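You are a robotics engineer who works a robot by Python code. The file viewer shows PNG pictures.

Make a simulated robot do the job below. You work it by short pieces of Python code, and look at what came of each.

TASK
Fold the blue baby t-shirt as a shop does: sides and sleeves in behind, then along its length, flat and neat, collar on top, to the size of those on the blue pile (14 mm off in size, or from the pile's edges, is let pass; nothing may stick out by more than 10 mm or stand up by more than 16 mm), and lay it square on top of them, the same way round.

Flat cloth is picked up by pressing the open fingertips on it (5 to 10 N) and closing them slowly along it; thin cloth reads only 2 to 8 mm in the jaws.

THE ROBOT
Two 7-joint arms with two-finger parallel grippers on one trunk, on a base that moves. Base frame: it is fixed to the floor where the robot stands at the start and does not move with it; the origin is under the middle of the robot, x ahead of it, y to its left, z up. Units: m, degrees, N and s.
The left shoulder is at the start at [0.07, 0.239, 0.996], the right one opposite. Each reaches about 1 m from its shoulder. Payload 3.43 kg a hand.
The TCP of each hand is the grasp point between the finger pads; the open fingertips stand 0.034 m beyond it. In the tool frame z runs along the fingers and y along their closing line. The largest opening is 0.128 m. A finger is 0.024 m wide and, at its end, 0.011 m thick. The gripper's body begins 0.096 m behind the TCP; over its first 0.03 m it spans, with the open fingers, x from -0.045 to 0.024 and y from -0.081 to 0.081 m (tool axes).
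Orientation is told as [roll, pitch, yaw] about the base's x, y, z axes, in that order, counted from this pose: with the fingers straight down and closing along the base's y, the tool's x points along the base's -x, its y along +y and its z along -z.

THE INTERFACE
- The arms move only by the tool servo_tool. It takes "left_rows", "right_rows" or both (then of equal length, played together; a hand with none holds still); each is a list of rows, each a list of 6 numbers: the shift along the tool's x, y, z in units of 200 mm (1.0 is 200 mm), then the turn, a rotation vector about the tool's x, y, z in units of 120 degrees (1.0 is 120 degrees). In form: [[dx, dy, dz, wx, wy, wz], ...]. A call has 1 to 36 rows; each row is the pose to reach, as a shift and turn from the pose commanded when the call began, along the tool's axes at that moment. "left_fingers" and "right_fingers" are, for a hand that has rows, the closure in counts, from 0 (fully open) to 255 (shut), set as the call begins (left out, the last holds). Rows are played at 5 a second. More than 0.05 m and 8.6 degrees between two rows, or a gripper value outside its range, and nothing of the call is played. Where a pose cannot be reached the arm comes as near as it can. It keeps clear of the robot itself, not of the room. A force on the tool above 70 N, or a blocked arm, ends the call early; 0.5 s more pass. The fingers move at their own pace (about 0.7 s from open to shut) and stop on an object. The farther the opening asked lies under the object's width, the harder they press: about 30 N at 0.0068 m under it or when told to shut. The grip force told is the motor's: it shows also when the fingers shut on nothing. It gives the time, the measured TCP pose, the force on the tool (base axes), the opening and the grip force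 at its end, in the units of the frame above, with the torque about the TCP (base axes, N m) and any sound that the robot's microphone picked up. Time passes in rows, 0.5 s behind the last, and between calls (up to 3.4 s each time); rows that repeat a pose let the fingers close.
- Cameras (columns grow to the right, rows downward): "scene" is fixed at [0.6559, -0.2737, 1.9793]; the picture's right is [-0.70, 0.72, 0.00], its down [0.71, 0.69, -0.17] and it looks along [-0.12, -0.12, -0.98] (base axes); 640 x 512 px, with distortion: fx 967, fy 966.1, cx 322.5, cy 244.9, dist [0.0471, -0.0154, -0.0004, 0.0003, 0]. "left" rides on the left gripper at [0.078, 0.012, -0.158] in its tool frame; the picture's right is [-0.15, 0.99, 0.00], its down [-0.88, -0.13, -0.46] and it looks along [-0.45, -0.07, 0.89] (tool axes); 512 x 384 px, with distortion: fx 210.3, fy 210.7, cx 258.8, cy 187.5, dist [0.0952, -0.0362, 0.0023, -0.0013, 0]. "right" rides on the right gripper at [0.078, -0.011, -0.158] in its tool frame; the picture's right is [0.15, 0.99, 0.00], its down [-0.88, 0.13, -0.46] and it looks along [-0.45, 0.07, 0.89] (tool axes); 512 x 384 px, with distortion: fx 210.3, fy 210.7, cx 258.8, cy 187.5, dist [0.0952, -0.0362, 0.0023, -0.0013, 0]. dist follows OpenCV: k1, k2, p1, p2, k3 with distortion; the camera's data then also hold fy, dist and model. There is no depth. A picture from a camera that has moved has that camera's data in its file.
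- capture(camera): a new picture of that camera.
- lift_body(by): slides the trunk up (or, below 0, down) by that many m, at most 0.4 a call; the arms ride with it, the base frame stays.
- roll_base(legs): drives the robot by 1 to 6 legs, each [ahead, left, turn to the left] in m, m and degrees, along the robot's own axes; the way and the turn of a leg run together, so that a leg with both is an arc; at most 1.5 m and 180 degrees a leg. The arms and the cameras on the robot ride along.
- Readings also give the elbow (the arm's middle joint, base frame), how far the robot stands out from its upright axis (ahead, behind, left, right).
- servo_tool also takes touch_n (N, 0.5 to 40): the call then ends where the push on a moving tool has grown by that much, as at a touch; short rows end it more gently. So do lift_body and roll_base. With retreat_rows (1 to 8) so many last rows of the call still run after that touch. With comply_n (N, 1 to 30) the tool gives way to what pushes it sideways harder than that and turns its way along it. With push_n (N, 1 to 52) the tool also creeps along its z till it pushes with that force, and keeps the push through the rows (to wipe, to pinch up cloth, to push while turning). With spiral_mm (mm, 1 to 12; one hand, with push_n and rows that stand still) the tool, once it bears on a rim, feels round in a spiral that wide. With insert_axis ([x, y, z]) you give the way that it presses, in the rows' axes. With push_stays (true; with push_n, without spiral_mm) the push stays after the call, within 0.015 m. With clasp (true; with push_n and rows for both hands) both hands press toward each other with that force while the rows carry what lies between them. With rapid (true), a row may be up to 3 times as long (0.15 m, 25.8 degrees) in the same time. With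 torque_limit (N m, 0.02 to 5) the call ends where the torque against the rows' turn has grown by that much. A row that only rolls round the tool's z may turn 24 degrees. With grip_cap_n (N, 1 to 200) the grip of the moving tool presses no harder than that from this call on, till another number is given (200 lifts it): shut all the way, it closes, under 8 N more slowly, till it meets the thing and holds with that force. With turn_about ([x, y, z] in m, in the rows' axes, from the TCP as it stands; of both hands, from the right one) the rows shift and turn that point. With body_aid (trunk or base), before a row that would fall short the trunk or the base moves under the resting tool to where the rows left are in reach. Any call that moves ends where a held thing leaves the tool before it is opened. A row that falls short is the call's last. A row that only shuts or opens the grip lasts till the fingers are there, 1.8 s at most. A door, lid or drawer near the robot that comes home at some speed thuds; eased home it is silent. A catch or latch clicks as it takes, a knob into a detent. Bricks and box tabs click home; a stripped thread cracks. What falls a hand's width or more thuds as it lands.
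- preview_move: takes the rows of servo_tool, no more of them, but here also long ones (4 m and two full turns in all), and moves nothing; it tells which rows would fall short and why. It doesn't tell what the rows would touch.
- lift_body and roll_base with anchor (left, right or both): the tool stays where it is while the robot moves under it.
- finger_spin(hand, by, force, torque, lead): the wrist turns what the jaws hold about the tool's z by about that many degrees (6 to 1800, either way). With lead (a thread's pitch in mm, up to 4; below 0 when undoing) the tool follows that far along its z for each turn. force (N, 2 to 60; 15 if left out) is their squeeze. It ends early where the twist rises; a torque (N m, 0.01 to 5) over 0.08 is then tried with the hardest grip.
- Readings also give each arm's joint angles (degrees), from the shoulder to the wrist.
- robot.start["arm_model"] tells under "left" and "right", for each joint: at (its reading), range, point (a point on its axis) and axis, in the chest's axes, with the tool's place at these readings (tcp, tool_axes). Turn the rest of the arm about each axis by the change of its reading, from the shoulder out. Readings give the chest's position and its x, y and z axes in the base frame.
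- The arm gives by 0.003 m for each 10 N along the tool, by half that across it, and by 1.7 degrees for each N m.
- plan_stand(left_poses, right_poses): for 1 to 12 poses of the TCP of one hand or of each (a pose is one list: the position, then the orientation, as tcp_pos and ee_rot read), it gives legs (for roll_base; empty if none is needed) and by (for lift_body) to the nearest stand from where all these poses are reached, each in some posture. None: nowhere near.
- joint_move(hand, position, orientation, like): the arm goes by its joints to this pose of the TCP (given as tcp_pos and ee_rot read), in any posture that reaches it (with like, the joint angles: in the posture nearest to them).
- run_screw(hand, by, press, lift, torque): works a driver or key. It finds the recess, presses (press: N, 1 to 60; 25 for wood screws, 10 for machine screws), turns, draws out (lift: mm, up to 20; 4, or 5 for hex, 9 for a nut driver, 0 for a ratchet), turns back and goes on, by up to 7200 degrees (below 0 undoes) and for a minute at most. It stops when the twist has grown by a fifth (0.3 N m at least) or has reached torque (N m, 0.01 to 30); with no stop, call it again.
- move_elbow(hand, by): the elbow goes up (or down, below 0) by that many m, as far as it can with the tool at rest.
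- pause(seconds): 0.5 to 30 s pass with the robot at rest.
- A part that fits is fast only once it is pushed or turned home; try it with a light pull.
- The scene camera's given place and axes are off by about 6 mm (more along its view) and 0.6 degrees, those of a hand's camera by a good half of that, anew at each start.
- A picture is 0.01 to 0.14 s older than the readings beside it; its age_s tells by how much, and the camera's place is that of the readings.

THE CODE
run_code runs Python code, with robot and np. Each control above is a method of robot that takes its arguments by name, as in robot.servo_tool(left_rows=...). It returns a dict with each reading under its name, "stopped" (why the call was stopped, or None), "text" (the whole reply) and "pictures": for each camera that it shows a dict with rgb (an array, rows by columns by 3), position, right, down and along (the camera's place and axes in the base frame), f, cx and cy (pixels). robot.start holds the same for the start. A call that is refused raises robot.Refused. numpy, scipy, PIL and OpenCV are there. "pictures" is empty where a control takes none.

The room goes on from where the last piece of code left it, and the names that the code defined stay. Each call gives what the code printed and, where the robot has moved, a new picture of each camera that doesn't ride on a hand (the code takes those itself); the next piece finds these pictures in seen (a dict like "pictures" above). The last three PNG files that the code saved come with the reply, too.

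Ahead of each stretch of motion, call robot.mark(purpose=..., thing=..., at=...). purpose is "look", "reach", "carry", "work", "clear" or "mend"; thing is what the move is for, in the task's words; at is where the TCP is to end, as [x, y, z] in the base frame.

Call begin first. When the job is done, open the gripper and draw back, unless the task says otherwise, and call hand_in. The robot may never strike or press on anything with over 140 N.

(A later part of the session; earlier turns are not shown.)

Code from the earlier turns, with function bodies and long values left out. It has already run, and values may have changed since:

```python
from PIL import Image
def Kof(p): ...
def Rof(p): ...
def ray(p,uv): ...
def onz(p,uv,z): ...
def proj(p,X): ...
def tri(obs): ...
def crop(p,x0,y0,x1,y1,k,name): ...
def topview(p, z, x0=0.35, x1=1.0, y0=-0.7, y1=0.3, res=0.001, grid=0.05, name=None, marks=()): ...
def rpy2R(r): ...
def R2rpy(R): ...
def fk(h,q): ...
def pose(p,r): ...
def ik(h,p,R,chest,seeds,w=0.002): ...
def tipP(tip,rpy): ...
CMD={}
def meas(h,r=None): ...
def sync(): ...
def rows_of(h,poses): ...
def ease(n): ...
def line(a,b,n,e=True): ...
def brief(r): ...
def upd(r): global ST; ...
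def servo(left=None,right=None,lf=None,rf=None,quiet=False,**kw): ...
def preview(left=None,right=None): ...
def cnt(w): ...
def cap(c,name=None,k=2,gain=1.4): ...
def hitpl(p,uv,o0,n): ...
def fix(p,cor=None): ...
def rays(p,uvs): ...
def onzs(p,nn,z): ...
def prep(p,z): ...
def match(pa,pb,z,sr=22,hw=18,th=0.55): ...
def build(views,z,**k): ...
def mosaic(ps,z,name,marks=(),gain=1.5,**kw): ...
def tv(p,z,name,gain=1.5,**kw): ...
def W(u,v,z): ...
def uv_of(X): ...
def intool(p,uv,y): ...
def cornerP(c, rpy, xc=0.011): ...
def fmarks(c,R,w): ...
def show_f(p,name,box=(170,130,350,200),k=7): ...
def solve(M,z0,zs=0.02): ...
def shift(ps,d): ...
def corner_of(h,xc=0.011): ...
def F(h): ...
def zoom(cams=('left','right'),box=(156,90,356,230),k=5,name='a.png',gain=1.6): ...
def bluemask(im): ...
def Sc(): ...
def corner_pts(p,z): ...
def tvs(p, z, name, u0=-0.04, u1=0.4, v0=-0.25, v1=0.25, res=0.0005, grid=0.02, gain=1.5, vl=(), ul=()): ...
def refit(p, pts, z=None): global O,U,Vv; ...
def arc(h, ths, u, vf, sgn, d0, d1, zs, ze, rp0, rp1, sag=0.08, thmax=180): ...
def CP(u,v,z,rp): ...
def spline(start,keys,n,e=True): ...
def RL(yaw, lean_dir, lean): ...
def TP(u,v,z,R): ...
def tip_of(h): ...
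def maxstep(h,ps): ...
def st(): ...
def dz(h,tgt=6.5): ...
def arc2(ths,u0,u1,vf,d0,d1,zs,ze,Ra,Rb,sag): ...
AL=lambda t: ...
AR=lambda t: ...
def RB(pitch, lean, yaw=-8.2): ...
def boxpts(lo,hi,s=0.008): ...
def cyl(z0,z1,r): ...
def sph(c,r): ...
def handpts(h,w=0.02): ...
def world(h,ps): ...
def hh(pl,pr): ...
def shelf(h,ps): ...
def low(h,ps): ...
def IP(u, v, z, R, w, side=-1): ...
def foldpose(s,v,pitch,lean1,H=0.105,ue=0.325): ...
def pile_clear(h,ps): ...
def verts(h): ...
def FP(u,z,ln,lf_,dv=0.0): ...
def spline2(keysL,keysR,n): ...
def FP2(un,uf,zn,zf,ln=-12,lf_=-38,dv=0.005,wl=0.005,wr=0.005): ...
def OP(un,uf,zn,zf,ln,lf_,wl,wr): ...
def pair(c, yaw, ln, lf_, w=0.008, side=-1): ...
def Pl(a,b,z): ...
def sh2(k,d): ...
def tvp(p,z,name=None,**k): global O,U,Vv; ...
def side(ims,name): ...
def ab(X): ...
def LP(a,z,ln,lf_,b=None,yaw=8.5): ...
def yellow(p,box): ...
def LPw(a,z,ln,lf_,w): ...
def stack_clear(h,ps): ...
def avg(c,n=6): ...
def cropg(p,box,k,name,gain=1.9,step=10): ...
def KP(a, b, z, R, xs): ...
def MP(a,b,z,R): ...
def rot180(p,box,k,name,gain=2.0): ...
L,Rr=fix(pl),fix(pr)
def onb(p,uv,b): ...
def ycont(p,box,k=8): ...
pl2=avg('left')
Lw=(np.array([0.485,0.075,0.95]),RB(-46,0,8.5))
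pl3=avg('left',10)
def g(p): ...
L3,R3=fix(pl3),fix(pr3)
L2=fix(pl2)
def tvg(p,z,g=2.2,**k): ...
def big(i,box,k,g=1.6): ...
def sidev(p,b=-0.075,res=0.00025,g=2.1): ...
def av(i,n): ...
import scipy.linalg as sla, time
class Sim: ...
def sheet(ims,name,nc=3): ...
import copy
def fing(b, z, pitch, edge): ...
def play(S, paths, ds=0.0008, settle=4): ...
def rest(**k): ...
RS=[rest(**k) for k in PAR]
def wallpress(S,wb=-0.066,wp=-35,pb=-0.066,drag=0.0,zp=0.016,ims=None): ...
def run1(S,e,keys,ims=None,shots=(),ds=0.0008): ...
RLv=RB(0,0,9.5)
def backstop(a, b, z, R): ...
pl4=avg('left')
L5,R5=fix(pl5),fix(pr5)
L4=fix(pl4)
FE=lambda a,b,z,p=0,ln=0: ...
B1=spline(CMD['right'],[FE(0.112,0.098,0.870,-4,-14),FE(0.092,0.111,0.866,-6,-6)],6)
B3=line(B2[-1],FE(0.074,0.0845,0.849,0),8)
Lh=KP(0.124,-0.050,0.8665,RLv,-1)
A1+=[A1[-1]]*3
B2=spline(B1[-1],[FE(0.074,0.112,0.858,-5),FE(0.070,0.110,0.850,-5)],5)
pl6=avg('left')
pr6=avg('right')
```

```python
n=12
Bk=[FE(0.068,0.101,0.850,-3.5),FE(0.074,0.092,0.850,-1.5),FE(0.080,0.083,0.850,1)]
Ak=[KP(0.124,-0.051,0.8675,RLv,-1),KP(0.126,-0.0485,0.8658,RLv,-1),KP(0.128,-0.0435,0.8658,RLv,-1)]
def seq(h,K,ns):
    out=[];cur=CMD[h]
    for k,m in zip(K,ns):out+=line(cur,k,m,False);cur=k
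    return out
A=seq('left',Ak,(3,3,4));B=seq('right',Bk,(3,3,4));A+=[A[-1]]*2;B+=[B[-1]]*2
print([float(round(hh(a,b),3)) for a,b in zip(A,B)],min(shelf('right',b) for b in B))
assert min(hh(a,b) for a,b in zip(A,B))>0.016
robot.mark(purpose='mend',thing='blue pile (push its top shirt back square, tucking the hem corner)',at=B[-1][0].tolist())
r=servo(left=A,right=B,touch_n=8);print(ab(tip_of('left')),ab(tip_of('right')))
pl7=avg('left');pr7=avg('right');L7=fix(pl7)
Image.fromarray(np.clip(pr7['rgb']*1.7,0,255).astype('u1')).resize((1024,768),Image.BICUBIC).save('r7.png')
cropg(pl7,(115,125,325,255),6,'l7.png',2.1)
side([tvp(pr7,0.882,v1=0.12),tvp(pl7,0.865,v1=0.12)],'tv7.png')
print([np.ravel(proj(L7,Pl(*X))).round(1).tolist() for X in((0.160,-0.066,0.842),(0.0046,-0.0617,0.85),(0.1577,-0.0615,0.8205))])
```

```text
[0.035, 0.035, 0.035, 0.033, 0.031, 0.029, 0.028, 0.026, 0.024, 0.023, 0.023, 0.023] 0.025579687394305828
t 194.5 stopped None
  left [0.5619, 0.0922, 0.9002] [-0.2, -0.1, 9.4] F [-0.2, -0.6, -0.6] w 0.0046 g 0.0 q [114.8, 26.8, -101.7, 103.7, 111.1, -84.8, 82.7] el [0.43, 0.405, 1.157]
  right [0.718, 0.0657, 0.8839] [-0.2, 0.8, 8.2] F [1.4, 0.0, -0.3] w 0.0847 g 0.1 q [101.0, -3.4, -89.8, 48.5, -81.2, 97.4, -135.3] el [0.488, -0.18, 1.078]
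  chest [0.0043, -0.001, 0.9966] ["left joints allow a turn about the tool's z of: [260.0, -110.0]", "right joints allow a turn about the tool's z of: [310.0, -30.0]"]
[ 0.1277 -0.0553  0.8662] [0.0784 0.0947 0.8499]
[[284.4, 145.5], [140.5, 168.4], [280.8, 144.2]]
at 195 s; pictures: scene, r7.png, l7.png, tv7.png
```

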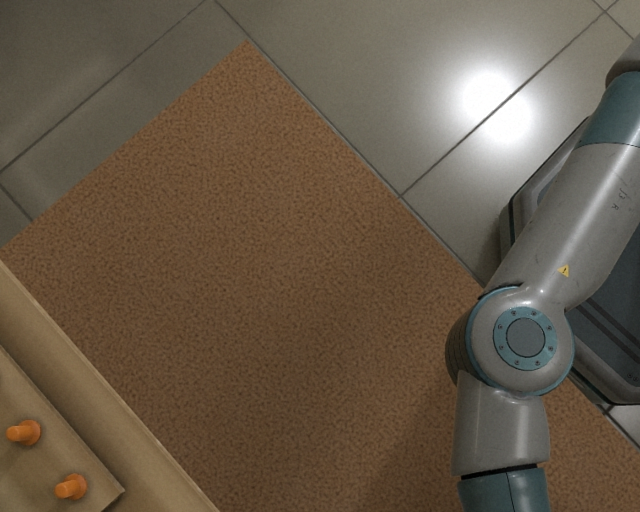

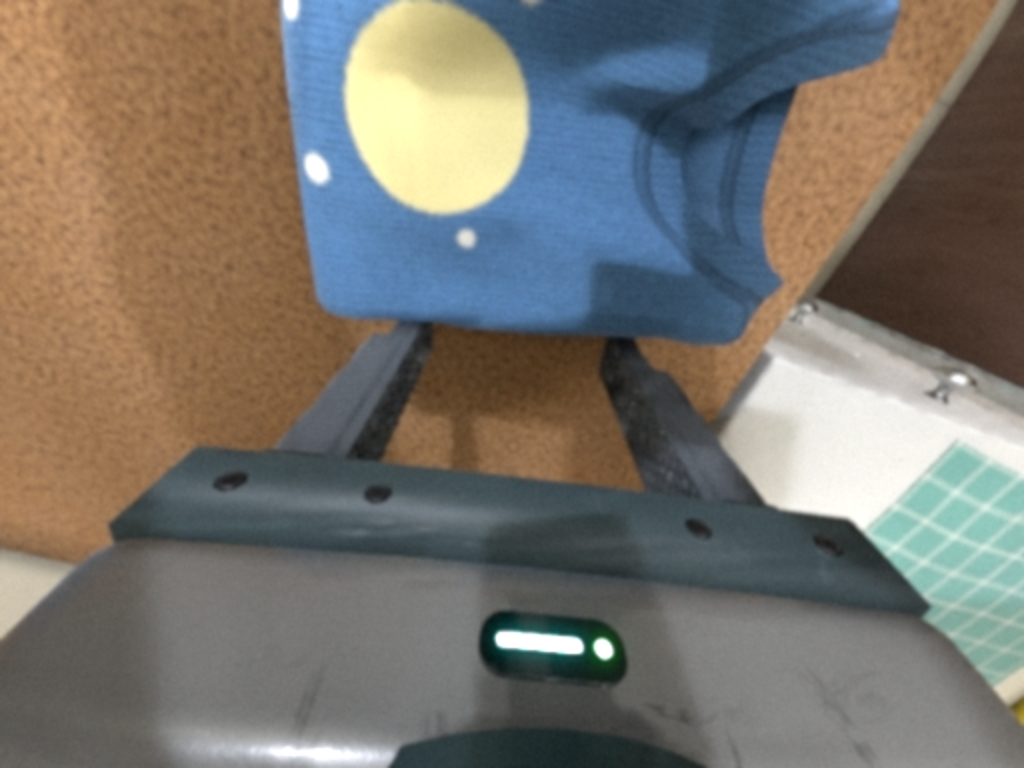

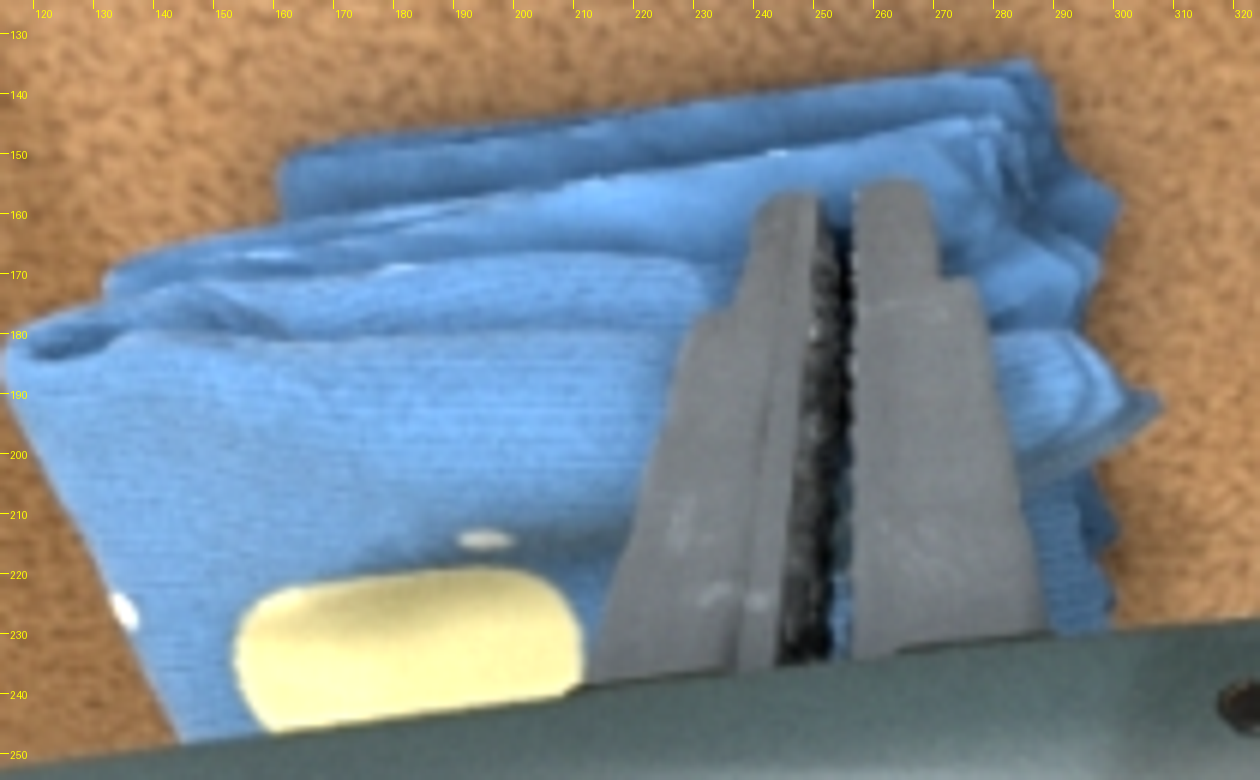

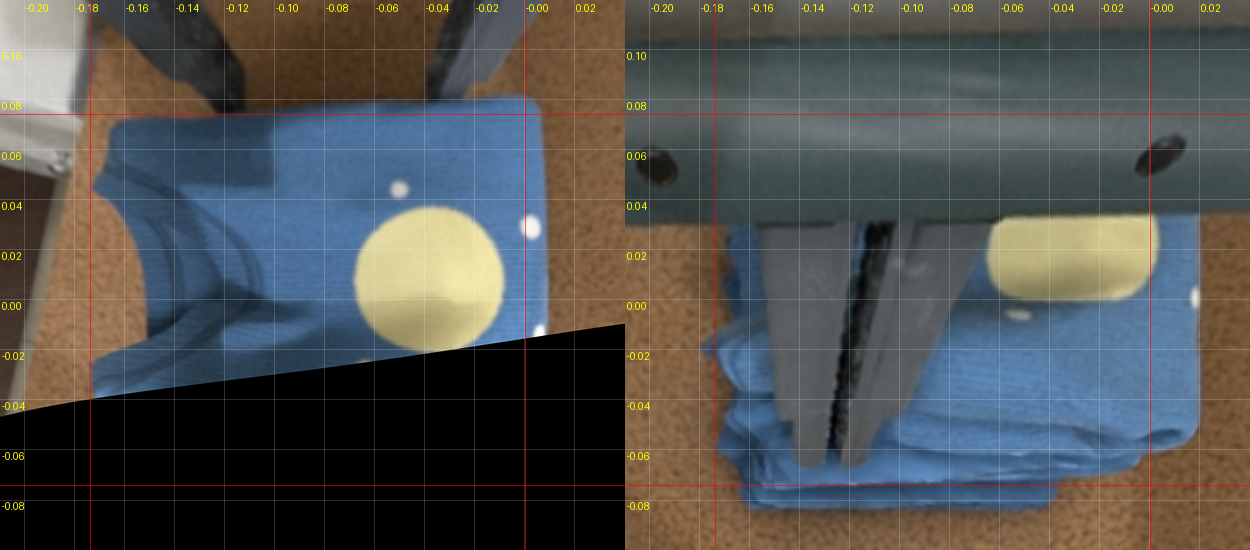

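```python
pl7=avg('left',16);L7=fix(pl7)
side([big2.rotate(180) for big2 in [Image.fromarray(np.clip(p['rgb']*2.0,0,255).astype('u1')).crop((185,135,315,215)).resize((910,560),Image.BICUBIC) for p in(pl6,pl7)]],'z7.png')
for n,uv,zs in [('top corner',(278,144.3),(0.842,)),('top nose',(131.5,172),(0.85,)),('hem',(200,166),(0.862,0.866,0.87)),('hem',(225,167.5),(0.862,0.866,0.87)),('hem',(231,171),(0.862,0.866,0.87)),('tophalf',(222,180),(0.875,0.885,0.895))]:
    print(n,[np.round(ab(onz(L7,uv,z)),4).tolist() for z in zs])
R7=fix(pr7)
for n,ul,ur in[('tip near',(308,192),(444,29)),('star n',(135,226.5),(145.5,3))]:
    X,e=tri([(L7,ul),(R7,ur)]);print(n,np.round(ab(X),4),np.round(e,4))
```

```text
top corner [[0.1533, -0.0682, 0.842]]
top nose [[-0.0062, -0.0588, 0.85]]
hem [[0.0714, -0.0613, 0.862], [0.0728, -0.0628, 0.866], [0.0742, -0.0642, 0.87]]
hem [[0.0963, -0.0567, 0.862], [0.0972, -0.0582, 0.866], [0.0981, -0.0597, 0.87]]
hem [[0.1016, -0.0521, 0.862], [0.1024, -0.0537, 0.866], [0.1032, -0.0553, 0.87]]
tophalf [[0.0936, -0.049, 0.875], [0.0961, -0.0535, 0.885], [0.0987, -0.058, 0.895]]
tip near [ 0.1777 -0.0263  0.8782] [0.0006 0.0006]
star n [-0.0035 -0.012   0.8844] [0.0007 0.0007]
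at 195 s; pictures: z7.png
```

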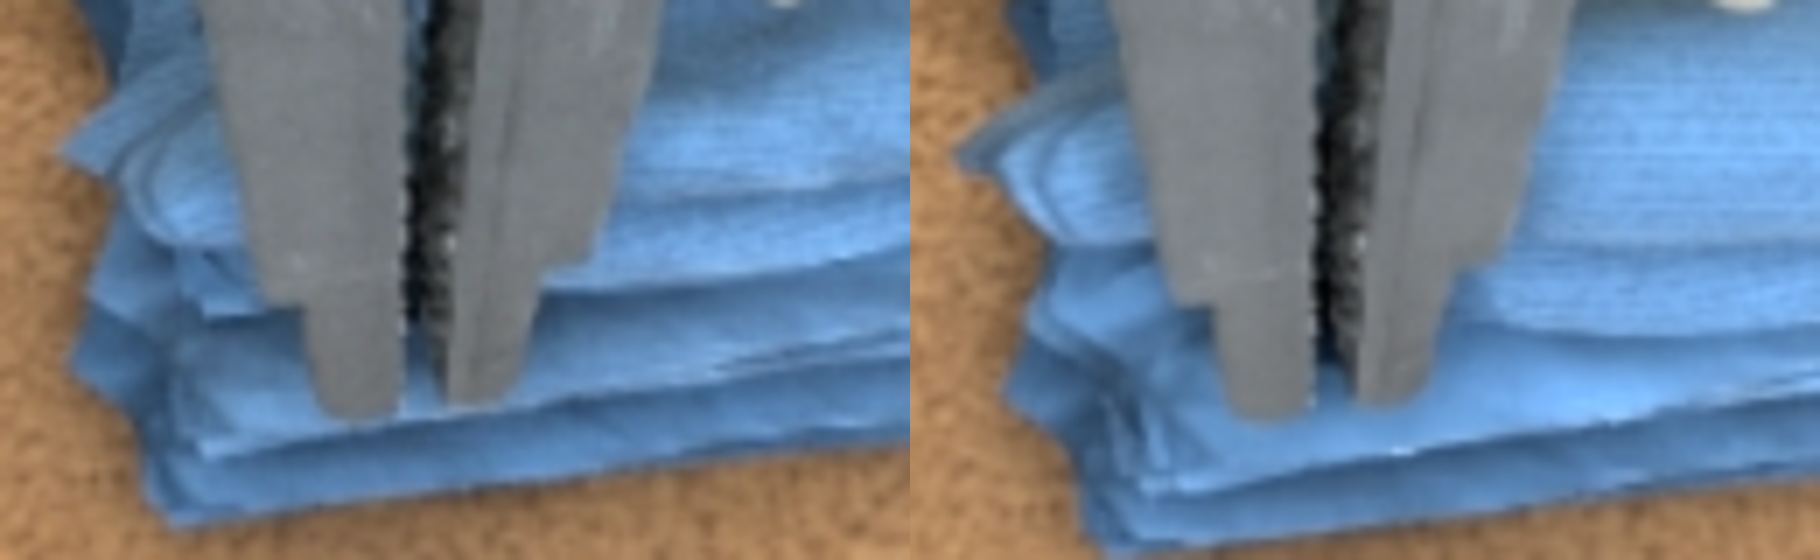

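```python
A=line(CMD['left'],KP(0.128,-0.0435,0.8692,RLv,-1),5,False);A+=[A[-1]]*2
robot.mark(purpose='mend',thing='blue baby t-shirt (tuck in the hem corner)',at=A[-1][0].tolist())
r=servo(left=A);print(ab(tip_of('left')))
pl8=avg('left',10);pr8=avg('right',6)
zz=lambda p:Image.fromarray(np.clip(p['rgb']*2.0,0,255).astype('u1')).crop((185,135,315,215)).resize((910,560),Image.BICUBIC).rotate(180)
side([zz(pl7),zz(pl8)],'z8.png')
side([Image.fromarray(np.clip(p['rgb']*1.7,0,255).astype('u1')).crop((130,0,460,190)).resize((990,570),Image.BICUBIC) for p in(pr7,pr8)],'r8.png')
```

```text
t 196.3 stopped None
  left [0.5624, 0.0919, 0.9035] [-0.2, -0.1, 9.4] F [0.2, 0.6, -1.1] w 0.0046 g 0.0 q [115.0, 26.8, -101.6, 103.4, 111.3, -85.1, 82.6] el [0.43, 0.405, 1.159]
  right [0.7178, 0.0656, 0.8839] [-0.2, 0.8, 8.2] F [1.0, -0.3, 0.3] w 0.0847 g 0.2 q [101.0, -3.4, -89.8, 48.5, -81.2, 97.5, -135.4] el [0.488, -0.18, 1.078]
  chest [0.0043, -0.0009, 0.9966] ["left joints allow a turn about the tool's z of: [260.0, -110.0]"]
[ 0.1273 -0.0548  0.8695]
at 196 s; pictures: scene, z8.png, r8.png
```

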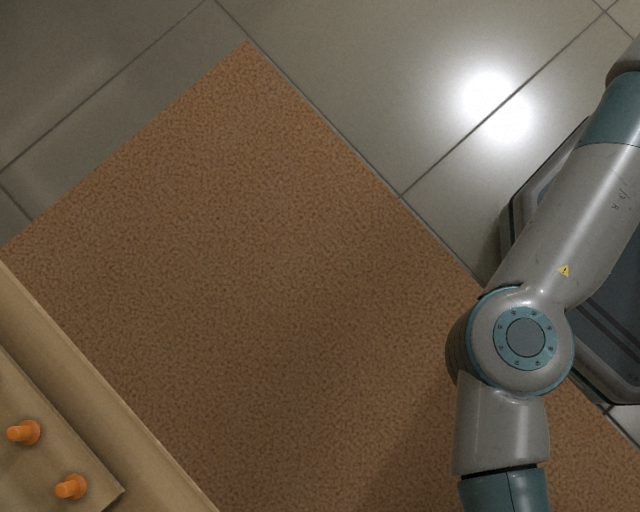

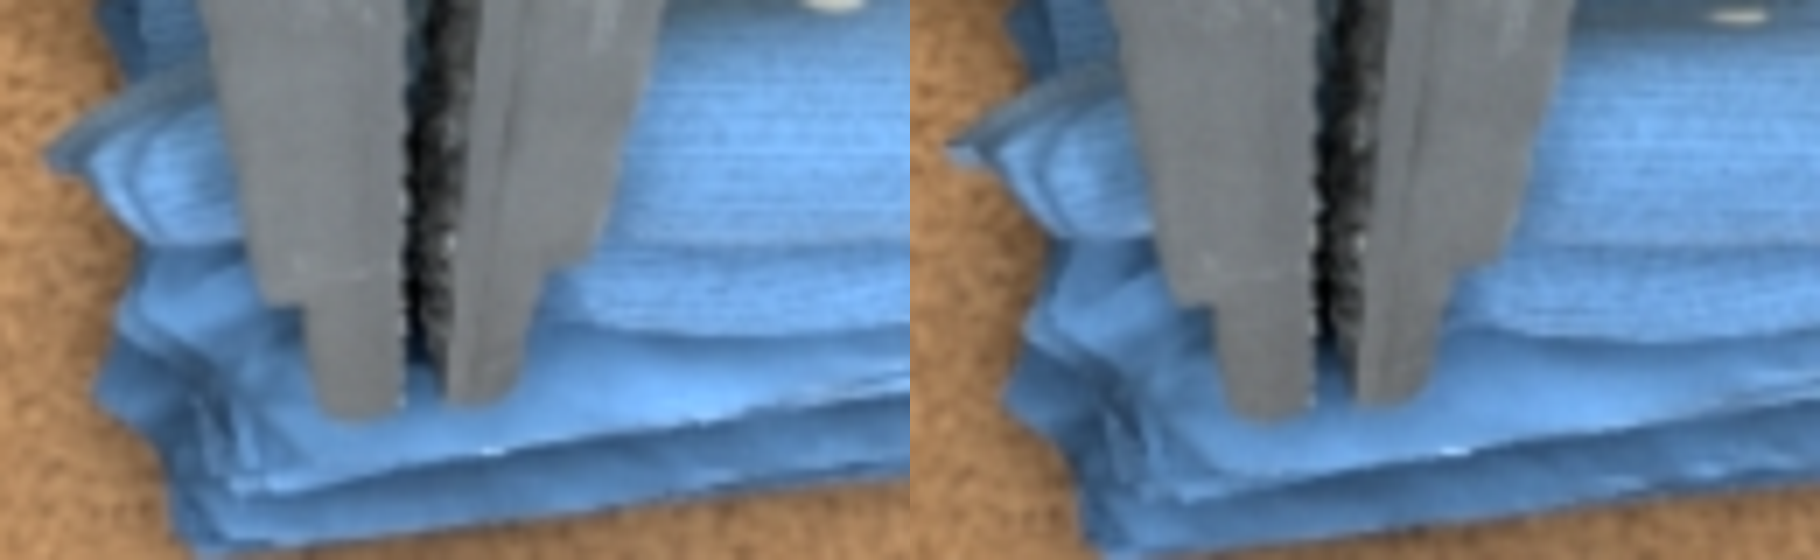

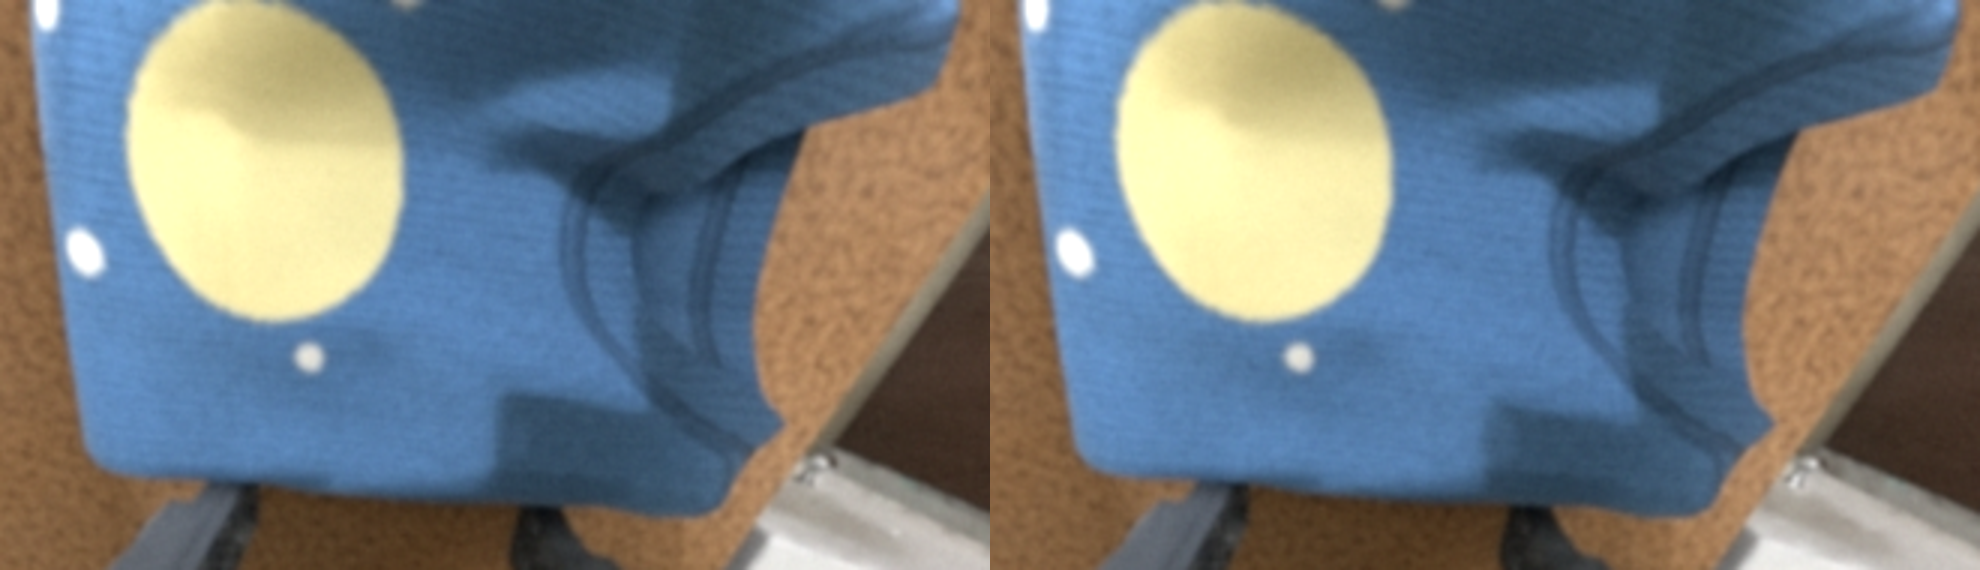

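```python
ims=[];t0=time.time();DP=[]
for k,S in enumerate(RS[:2]):
    S=copy.deepcopy(S);S.obs['F']=fing(0.0835,-0.009,0,-1)
    play(S,{'L':(1,[(-0.09,0.001,0),(-0.075,0.003,0),(-0.065,0.007,0),(-0.046,0.007,0),(-0.046,0.0105,0)])});DP.append(S)
    for keys in([(-0.046,0.0105,0),(-0.046,0.045,0),(-0.07,0.06,0)],[(-0.046,0.0105,0),(-0.036,0.035,0),(-0.04,0.065,0)],[(-0.046,0.0105,0),(-0.06,0.025,0),(-0.09,0.045,0)]):
        ims.append(S.img('deep'));run1(S,1,keys,ims,(0,))
print(time.time()-t0);sheet(ims,'s5.png')
```

```text
27.17626428604126
at 196 s; pictures: s5.png
```

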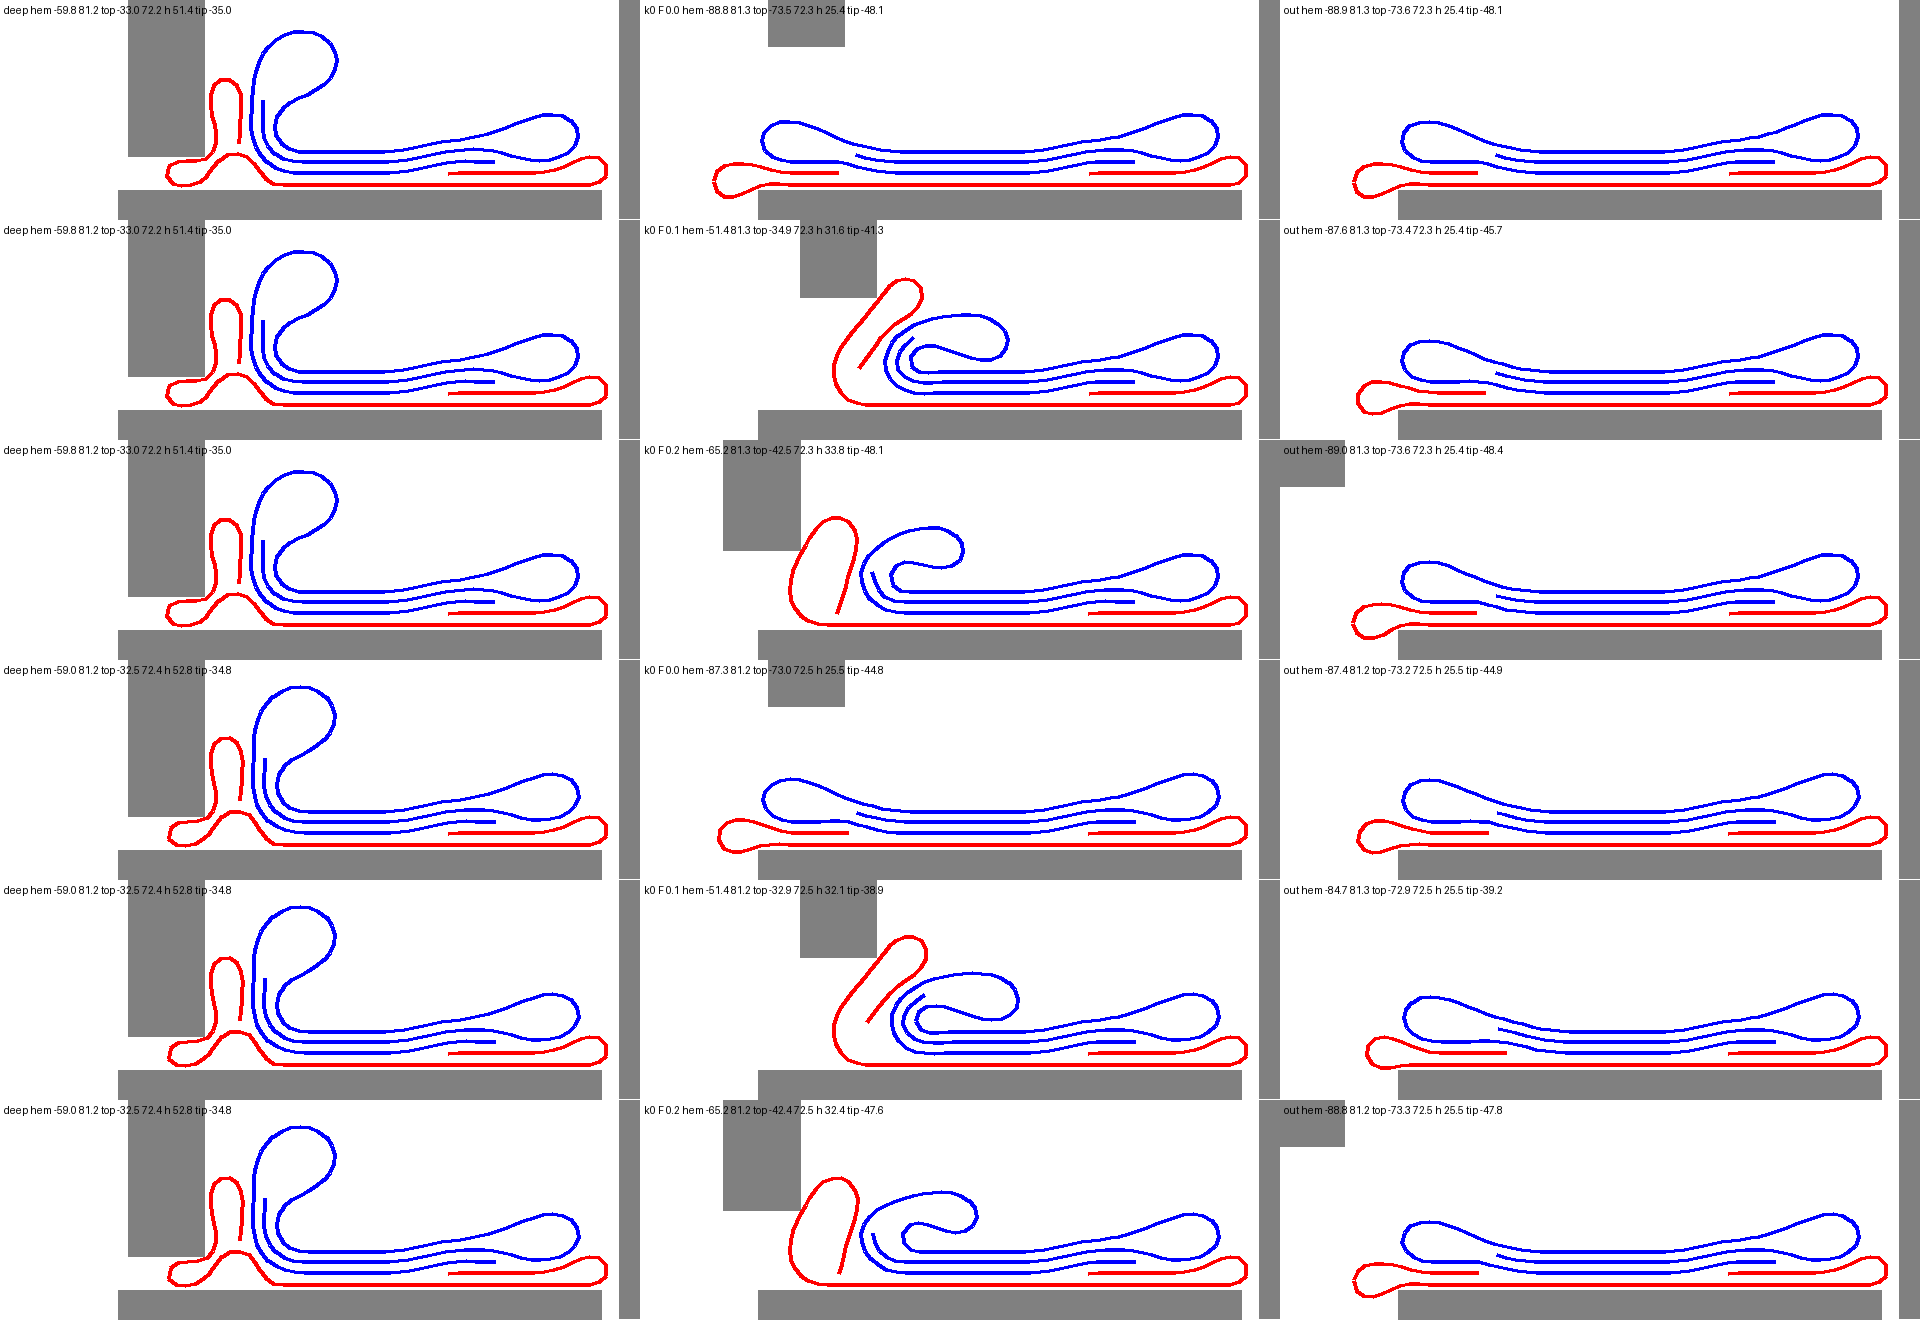

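```python
A=line(CMD['left'],KP(0.128,-0.0435,0.876,RLv,-1),5,False);A+=[A[-1]]
r=servo(left=A);print(ab(tip_of('left')))
pl9=avg('left',10);pr9=avg('right',6)
side([zz(pl8),zz(pl9)],'z9.png')
side([Image.fromarray(np.clip(p['rgb']*1.7,0,255).astype('u1')).crop((130,0,460,190)).resize((990,570),Image.BICUBIC) for p in(pr8,pr9)],'r9.png')
```

```text
t 197.7 stopped None
  left [0.5622, 0.0923, 0.9099] [-0.2, -0.1, 9.4] F [0.4, 0.1, -1.5] w 0.0046 g 0.0 q [115.4, 26.8, -101.2, 103.1, 111.8, -85.6, 82.4] el [0.428, 0.405, 1.1609]
  right [0.7178, 0.0656, 0.8839] [-0.2, 0.9, 8.3] F [1.0, 0.1, 0.3] w 0.0847 g 0.1 q [101.0, -3.4, -89.8, 48.5, -81.2, 97.5, -135.4] el [0.488, -0.18, 1.078]
  chest [0.0043, -0.0009, 0.9966] ["left joints allow a turn about the tool's z of: [260.0, -120.0]"]
[ 0.1277 -0.0549  0.8759]
at 198 s; pictures: scene, z9.png, r9.png
```

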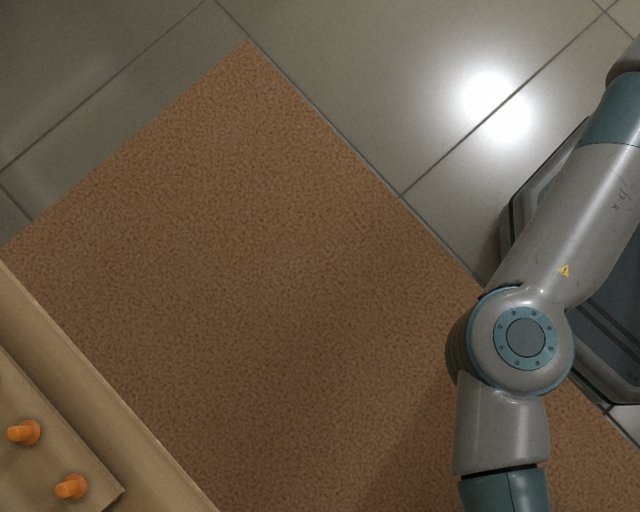

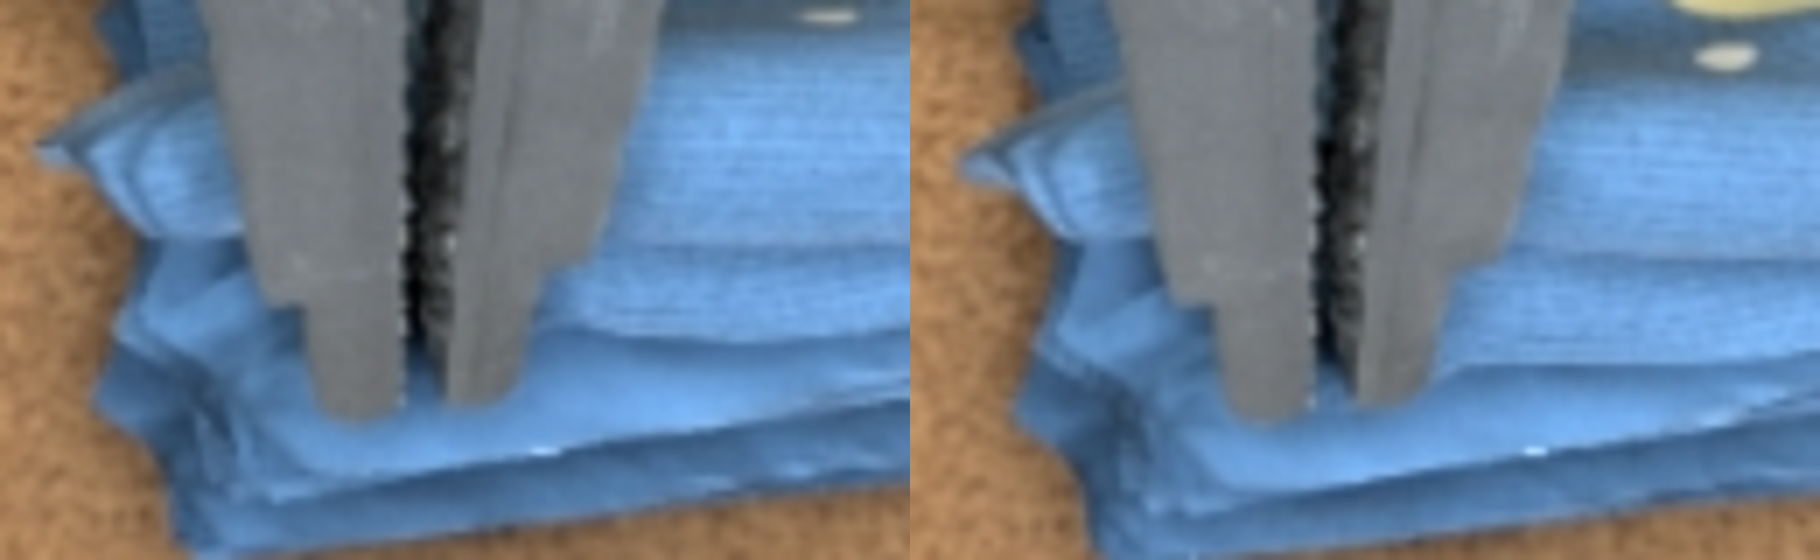

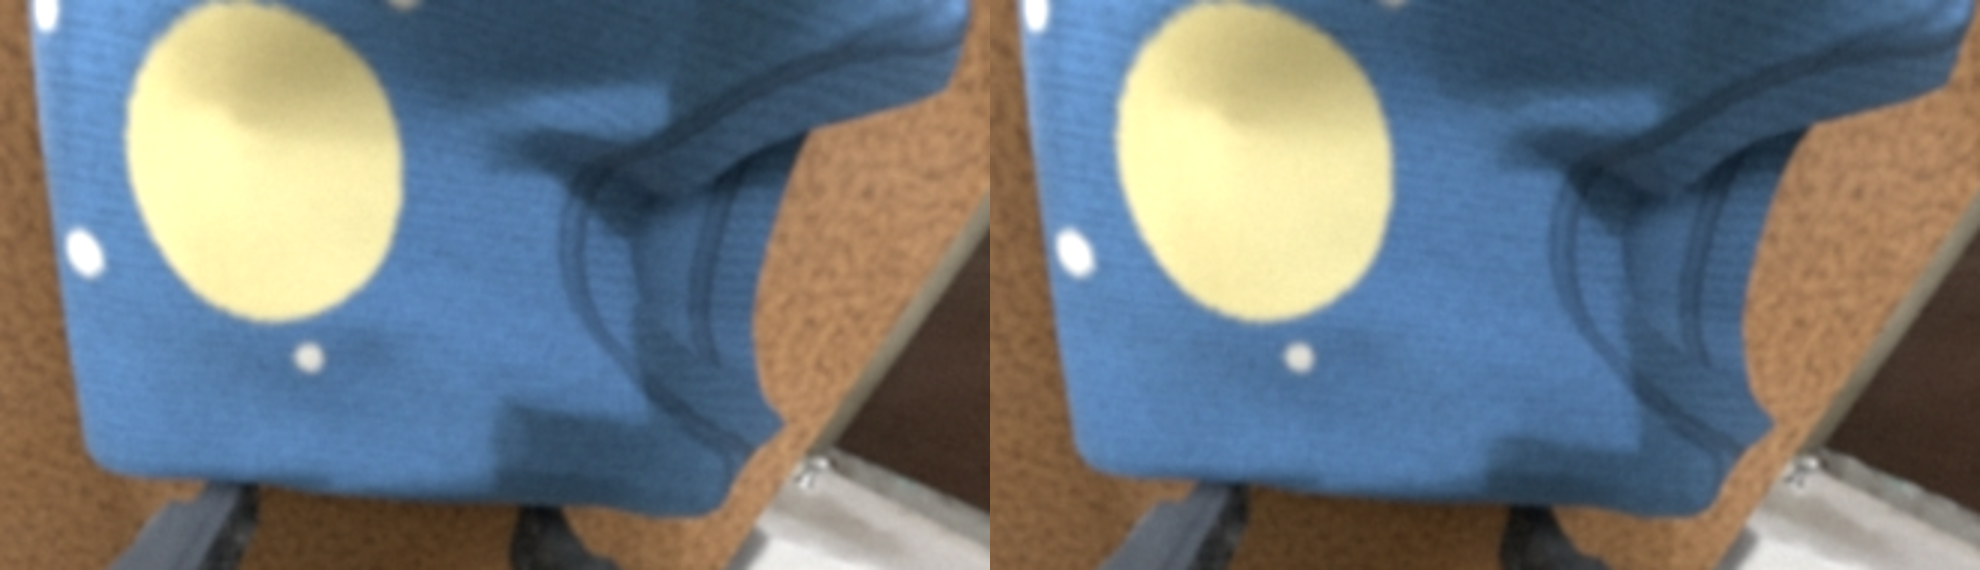

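```python
A=line(CMD['left'],KP(0.128,-0.045,0.892,RLv,-1),5,False)
A+=spline(A[-1],[KP(0.127,-0.060,0.912,RB(-4,0,9.5),-1),KP(0.125,-0.10,0.925,RB(-25,0,9),-1),Lw],12)
print(maxstep('left',A),min(hh(a,CMD['right']) for a in A))
robot.mark(purpose='clear',thing='blue baby t-shirt',at=A[-1][0].tolist())
r=servo(left=A,lf=cnt(0.005))
pl10=avg('left',12);pr10=avg('right',6);L10=fix(pl10)
rot180(pl10,(150,78,310,198),8,'l10.png',2.2)
I=Image.new('RGB',(920,720));I.paste(sidev(pl3),(0,0));I.paste(sidev(pl10),(0,360));side([I,tvp(pr10,0.88,v1=0.12)],'sv10.png')
Image.fromarray(np.clip(pr10['rgb']*1.7,0,255).astype('u1')).resize((1024,768),Image.BICUBIC).save('r10.png')
```

```text
(np.float64(0.012), np.float64(6.3)) 0.02306791117552235
t 201.7 stopped None
  left [0.4859, 0.0743, 0.9503] [0.1, -45.8, 8.4] F [2.3, 0.2, -2.9] w 0.0046 g 0.0 q [131.9, 17.9, -105.9, 140.3, 77.7, -87.0, 129.3] el [0.384, 0.342, 1.269]
  right [0.7175, 0.0653, 0.8839] [-0.2, 0.9, 8.3] F [0.5, -0.2, -0.1] w 0.0847 g 0.1 q [100.9, -3.5, -89.8, 48.3, -81.2, 97.5, -135.6] el [0.488, -0.18, 1.078]
  chest [0.0036, -0.0013, 0.9969] ["left joints allow a turn about the tool's z of: [320.0, -50.0]"]
at 202 s; pictures: scene, l10.png, sv10.png, r10.png
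```

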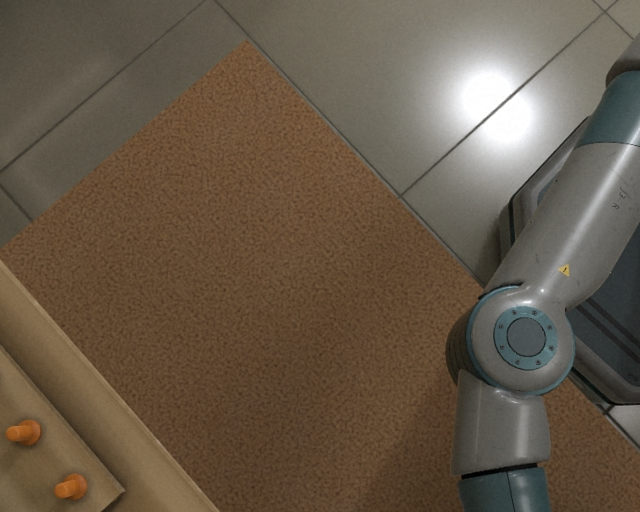

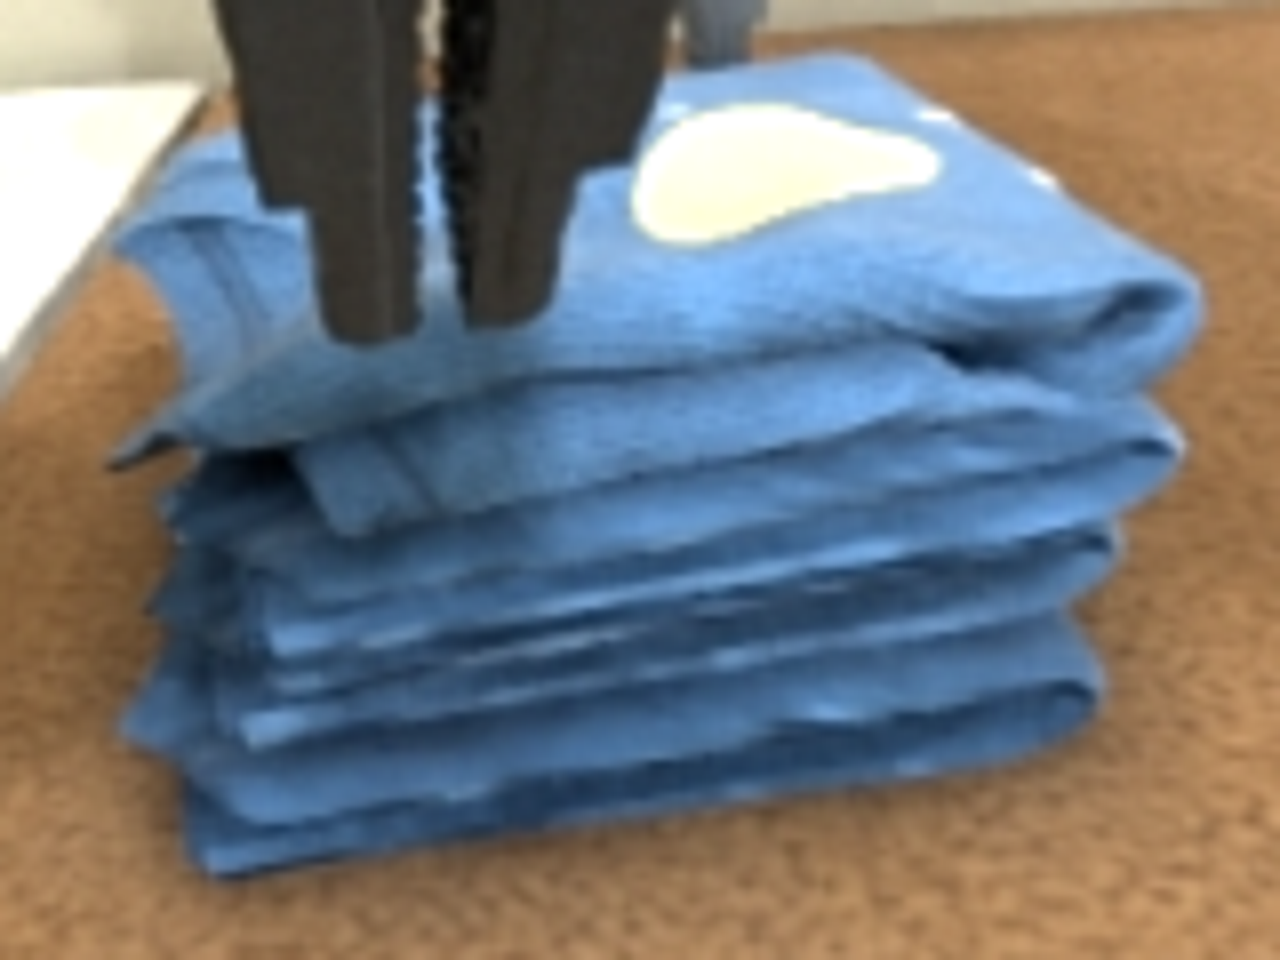

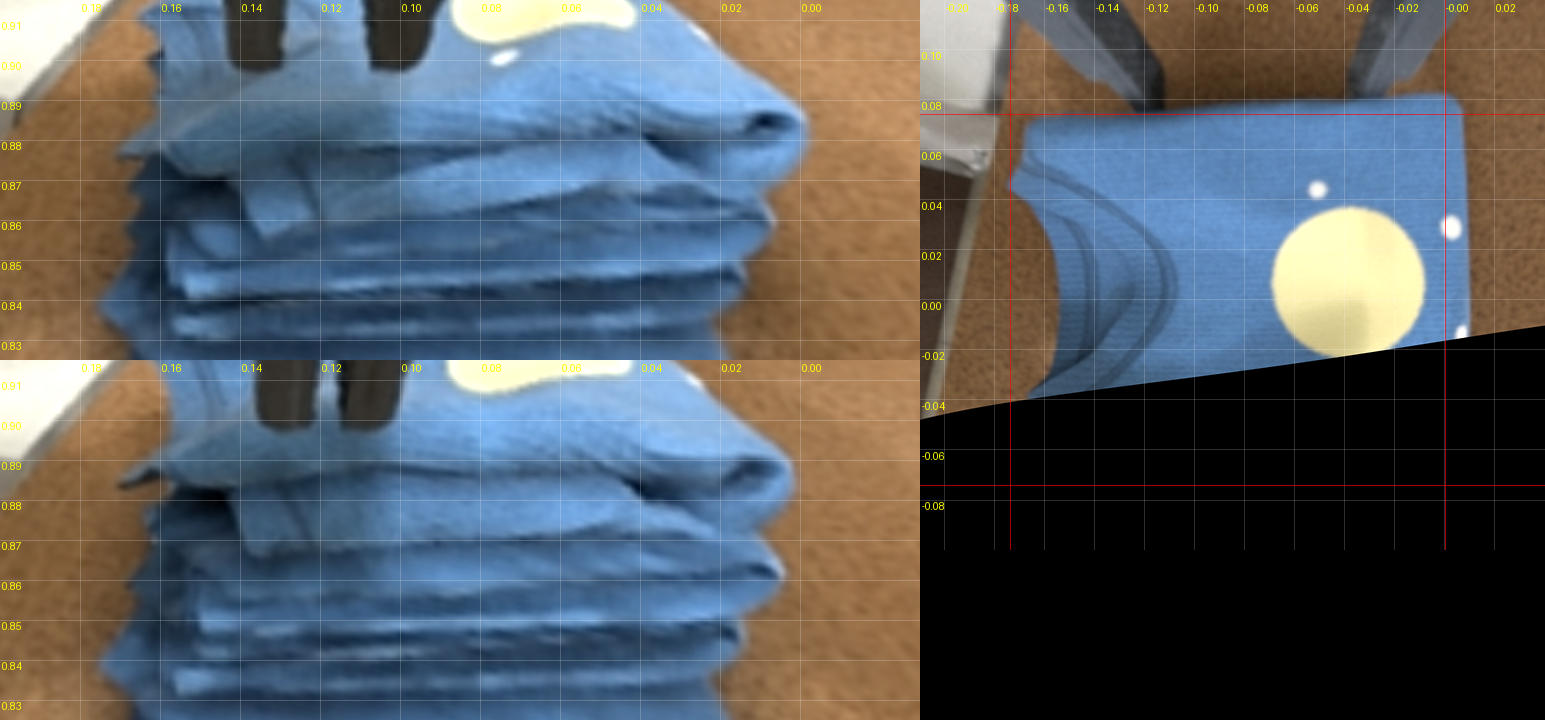

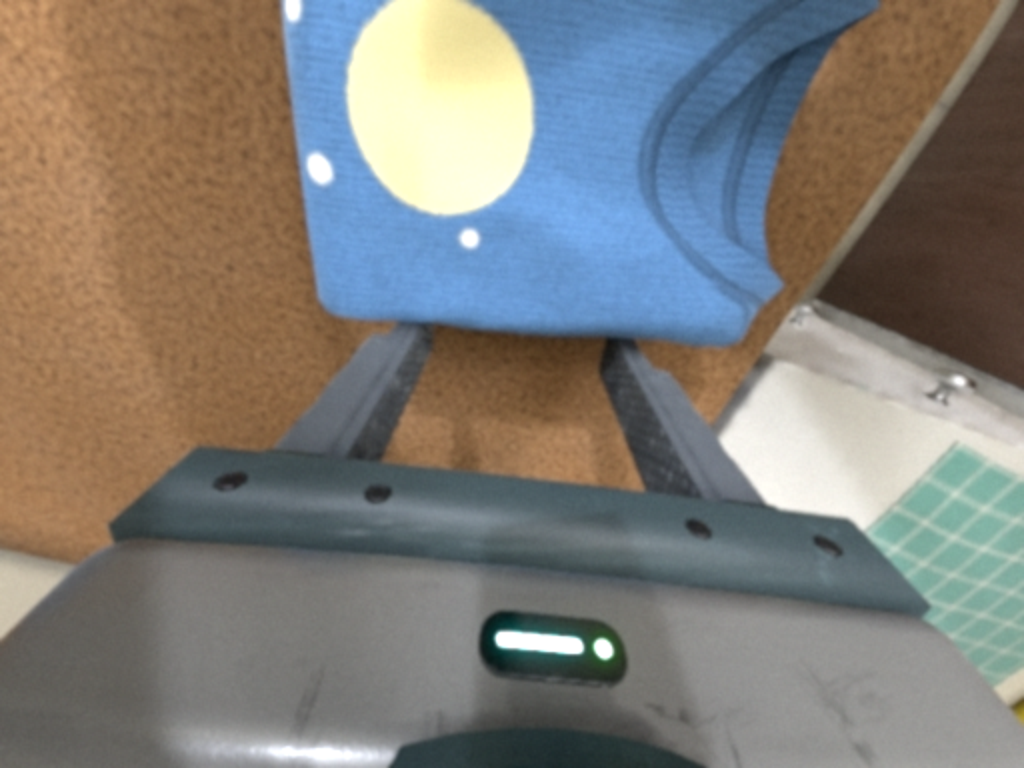

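```python
R10=fix(pr10)
cropg(pl10,(150,100,310,198),8,'l10g.png',gain=2.1)
for n,ul,ur in[('tip near',(296.5,139.3),(438.5,4)),('star n',(179.3,175.3),(146,4.5)),('star f',(192.8,183.5),(160,84)),('star far',(225,184.3),(234.8,119)),('tip far',(296,167.5),(391,142.5))]:
    X,e=tri([(L10,ul),(R10,ur)]);print(n,np.round(ab(X),4),np.round(e,4))
for n,uv in[('hem corner',(266,131)),('hem .10',(238,136)),('top edge',(240,151)),('ridge',(213,167.5)),('shoulder',(283,142))]:
    print(n,[onb(L10,uv,b).tolist() for b in(-0.045,-0.055,-0.065,-0.075)])
```

```text
tip near [ 0.1759 -0.0419  0.8662] [0.0003 0.0003]
star n [-0.004  -0.0118  0.8836] [0.0008 0.0008]
star f [4.000e-04 2.890e-02 8.844e-01] [0.0006 0.0006]
star far [0.0525 0.043  0.8883] [0.0004 0.0004]
tip far [0.1803 0.047  0.8726] [0.0005 0.0005]
hem corner [[0.1362, -0.045, 0.8487], [0.1362, -0.055, 0.8548], [0.1362, -0.065, 0.8609], [0.1362, -0.075, 0.867]]
hem .10 [[0.0965, -0.045, 0.8501], [0.098, -0.055, 0.8562], [0.0995, -0.065, 0.8622], [0.101, -0.075, 0.8683]]
top edge [[0.0975, -0.045, 0.8734], [0.0989, -0.055, 0.8786], [0.1004, -0.065, 0.8838], [0.1019, -0.075, 0.8889]]
ridge [[0.0589, -0.045, 0.8924], [0.0618, -0.055, 0.8969], [0.0648, -0.065, 0.9013], [0.0677, -0.075, 0.9057]]
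shoulder [[0.1572, -0.045, 0.8691], [0.1564, -0.055, 0.8744], [0.1556, -0.065, 0.8797], [0.1547, -0.075, 0.885]]
at 202 s; pictures: l10g.png
```

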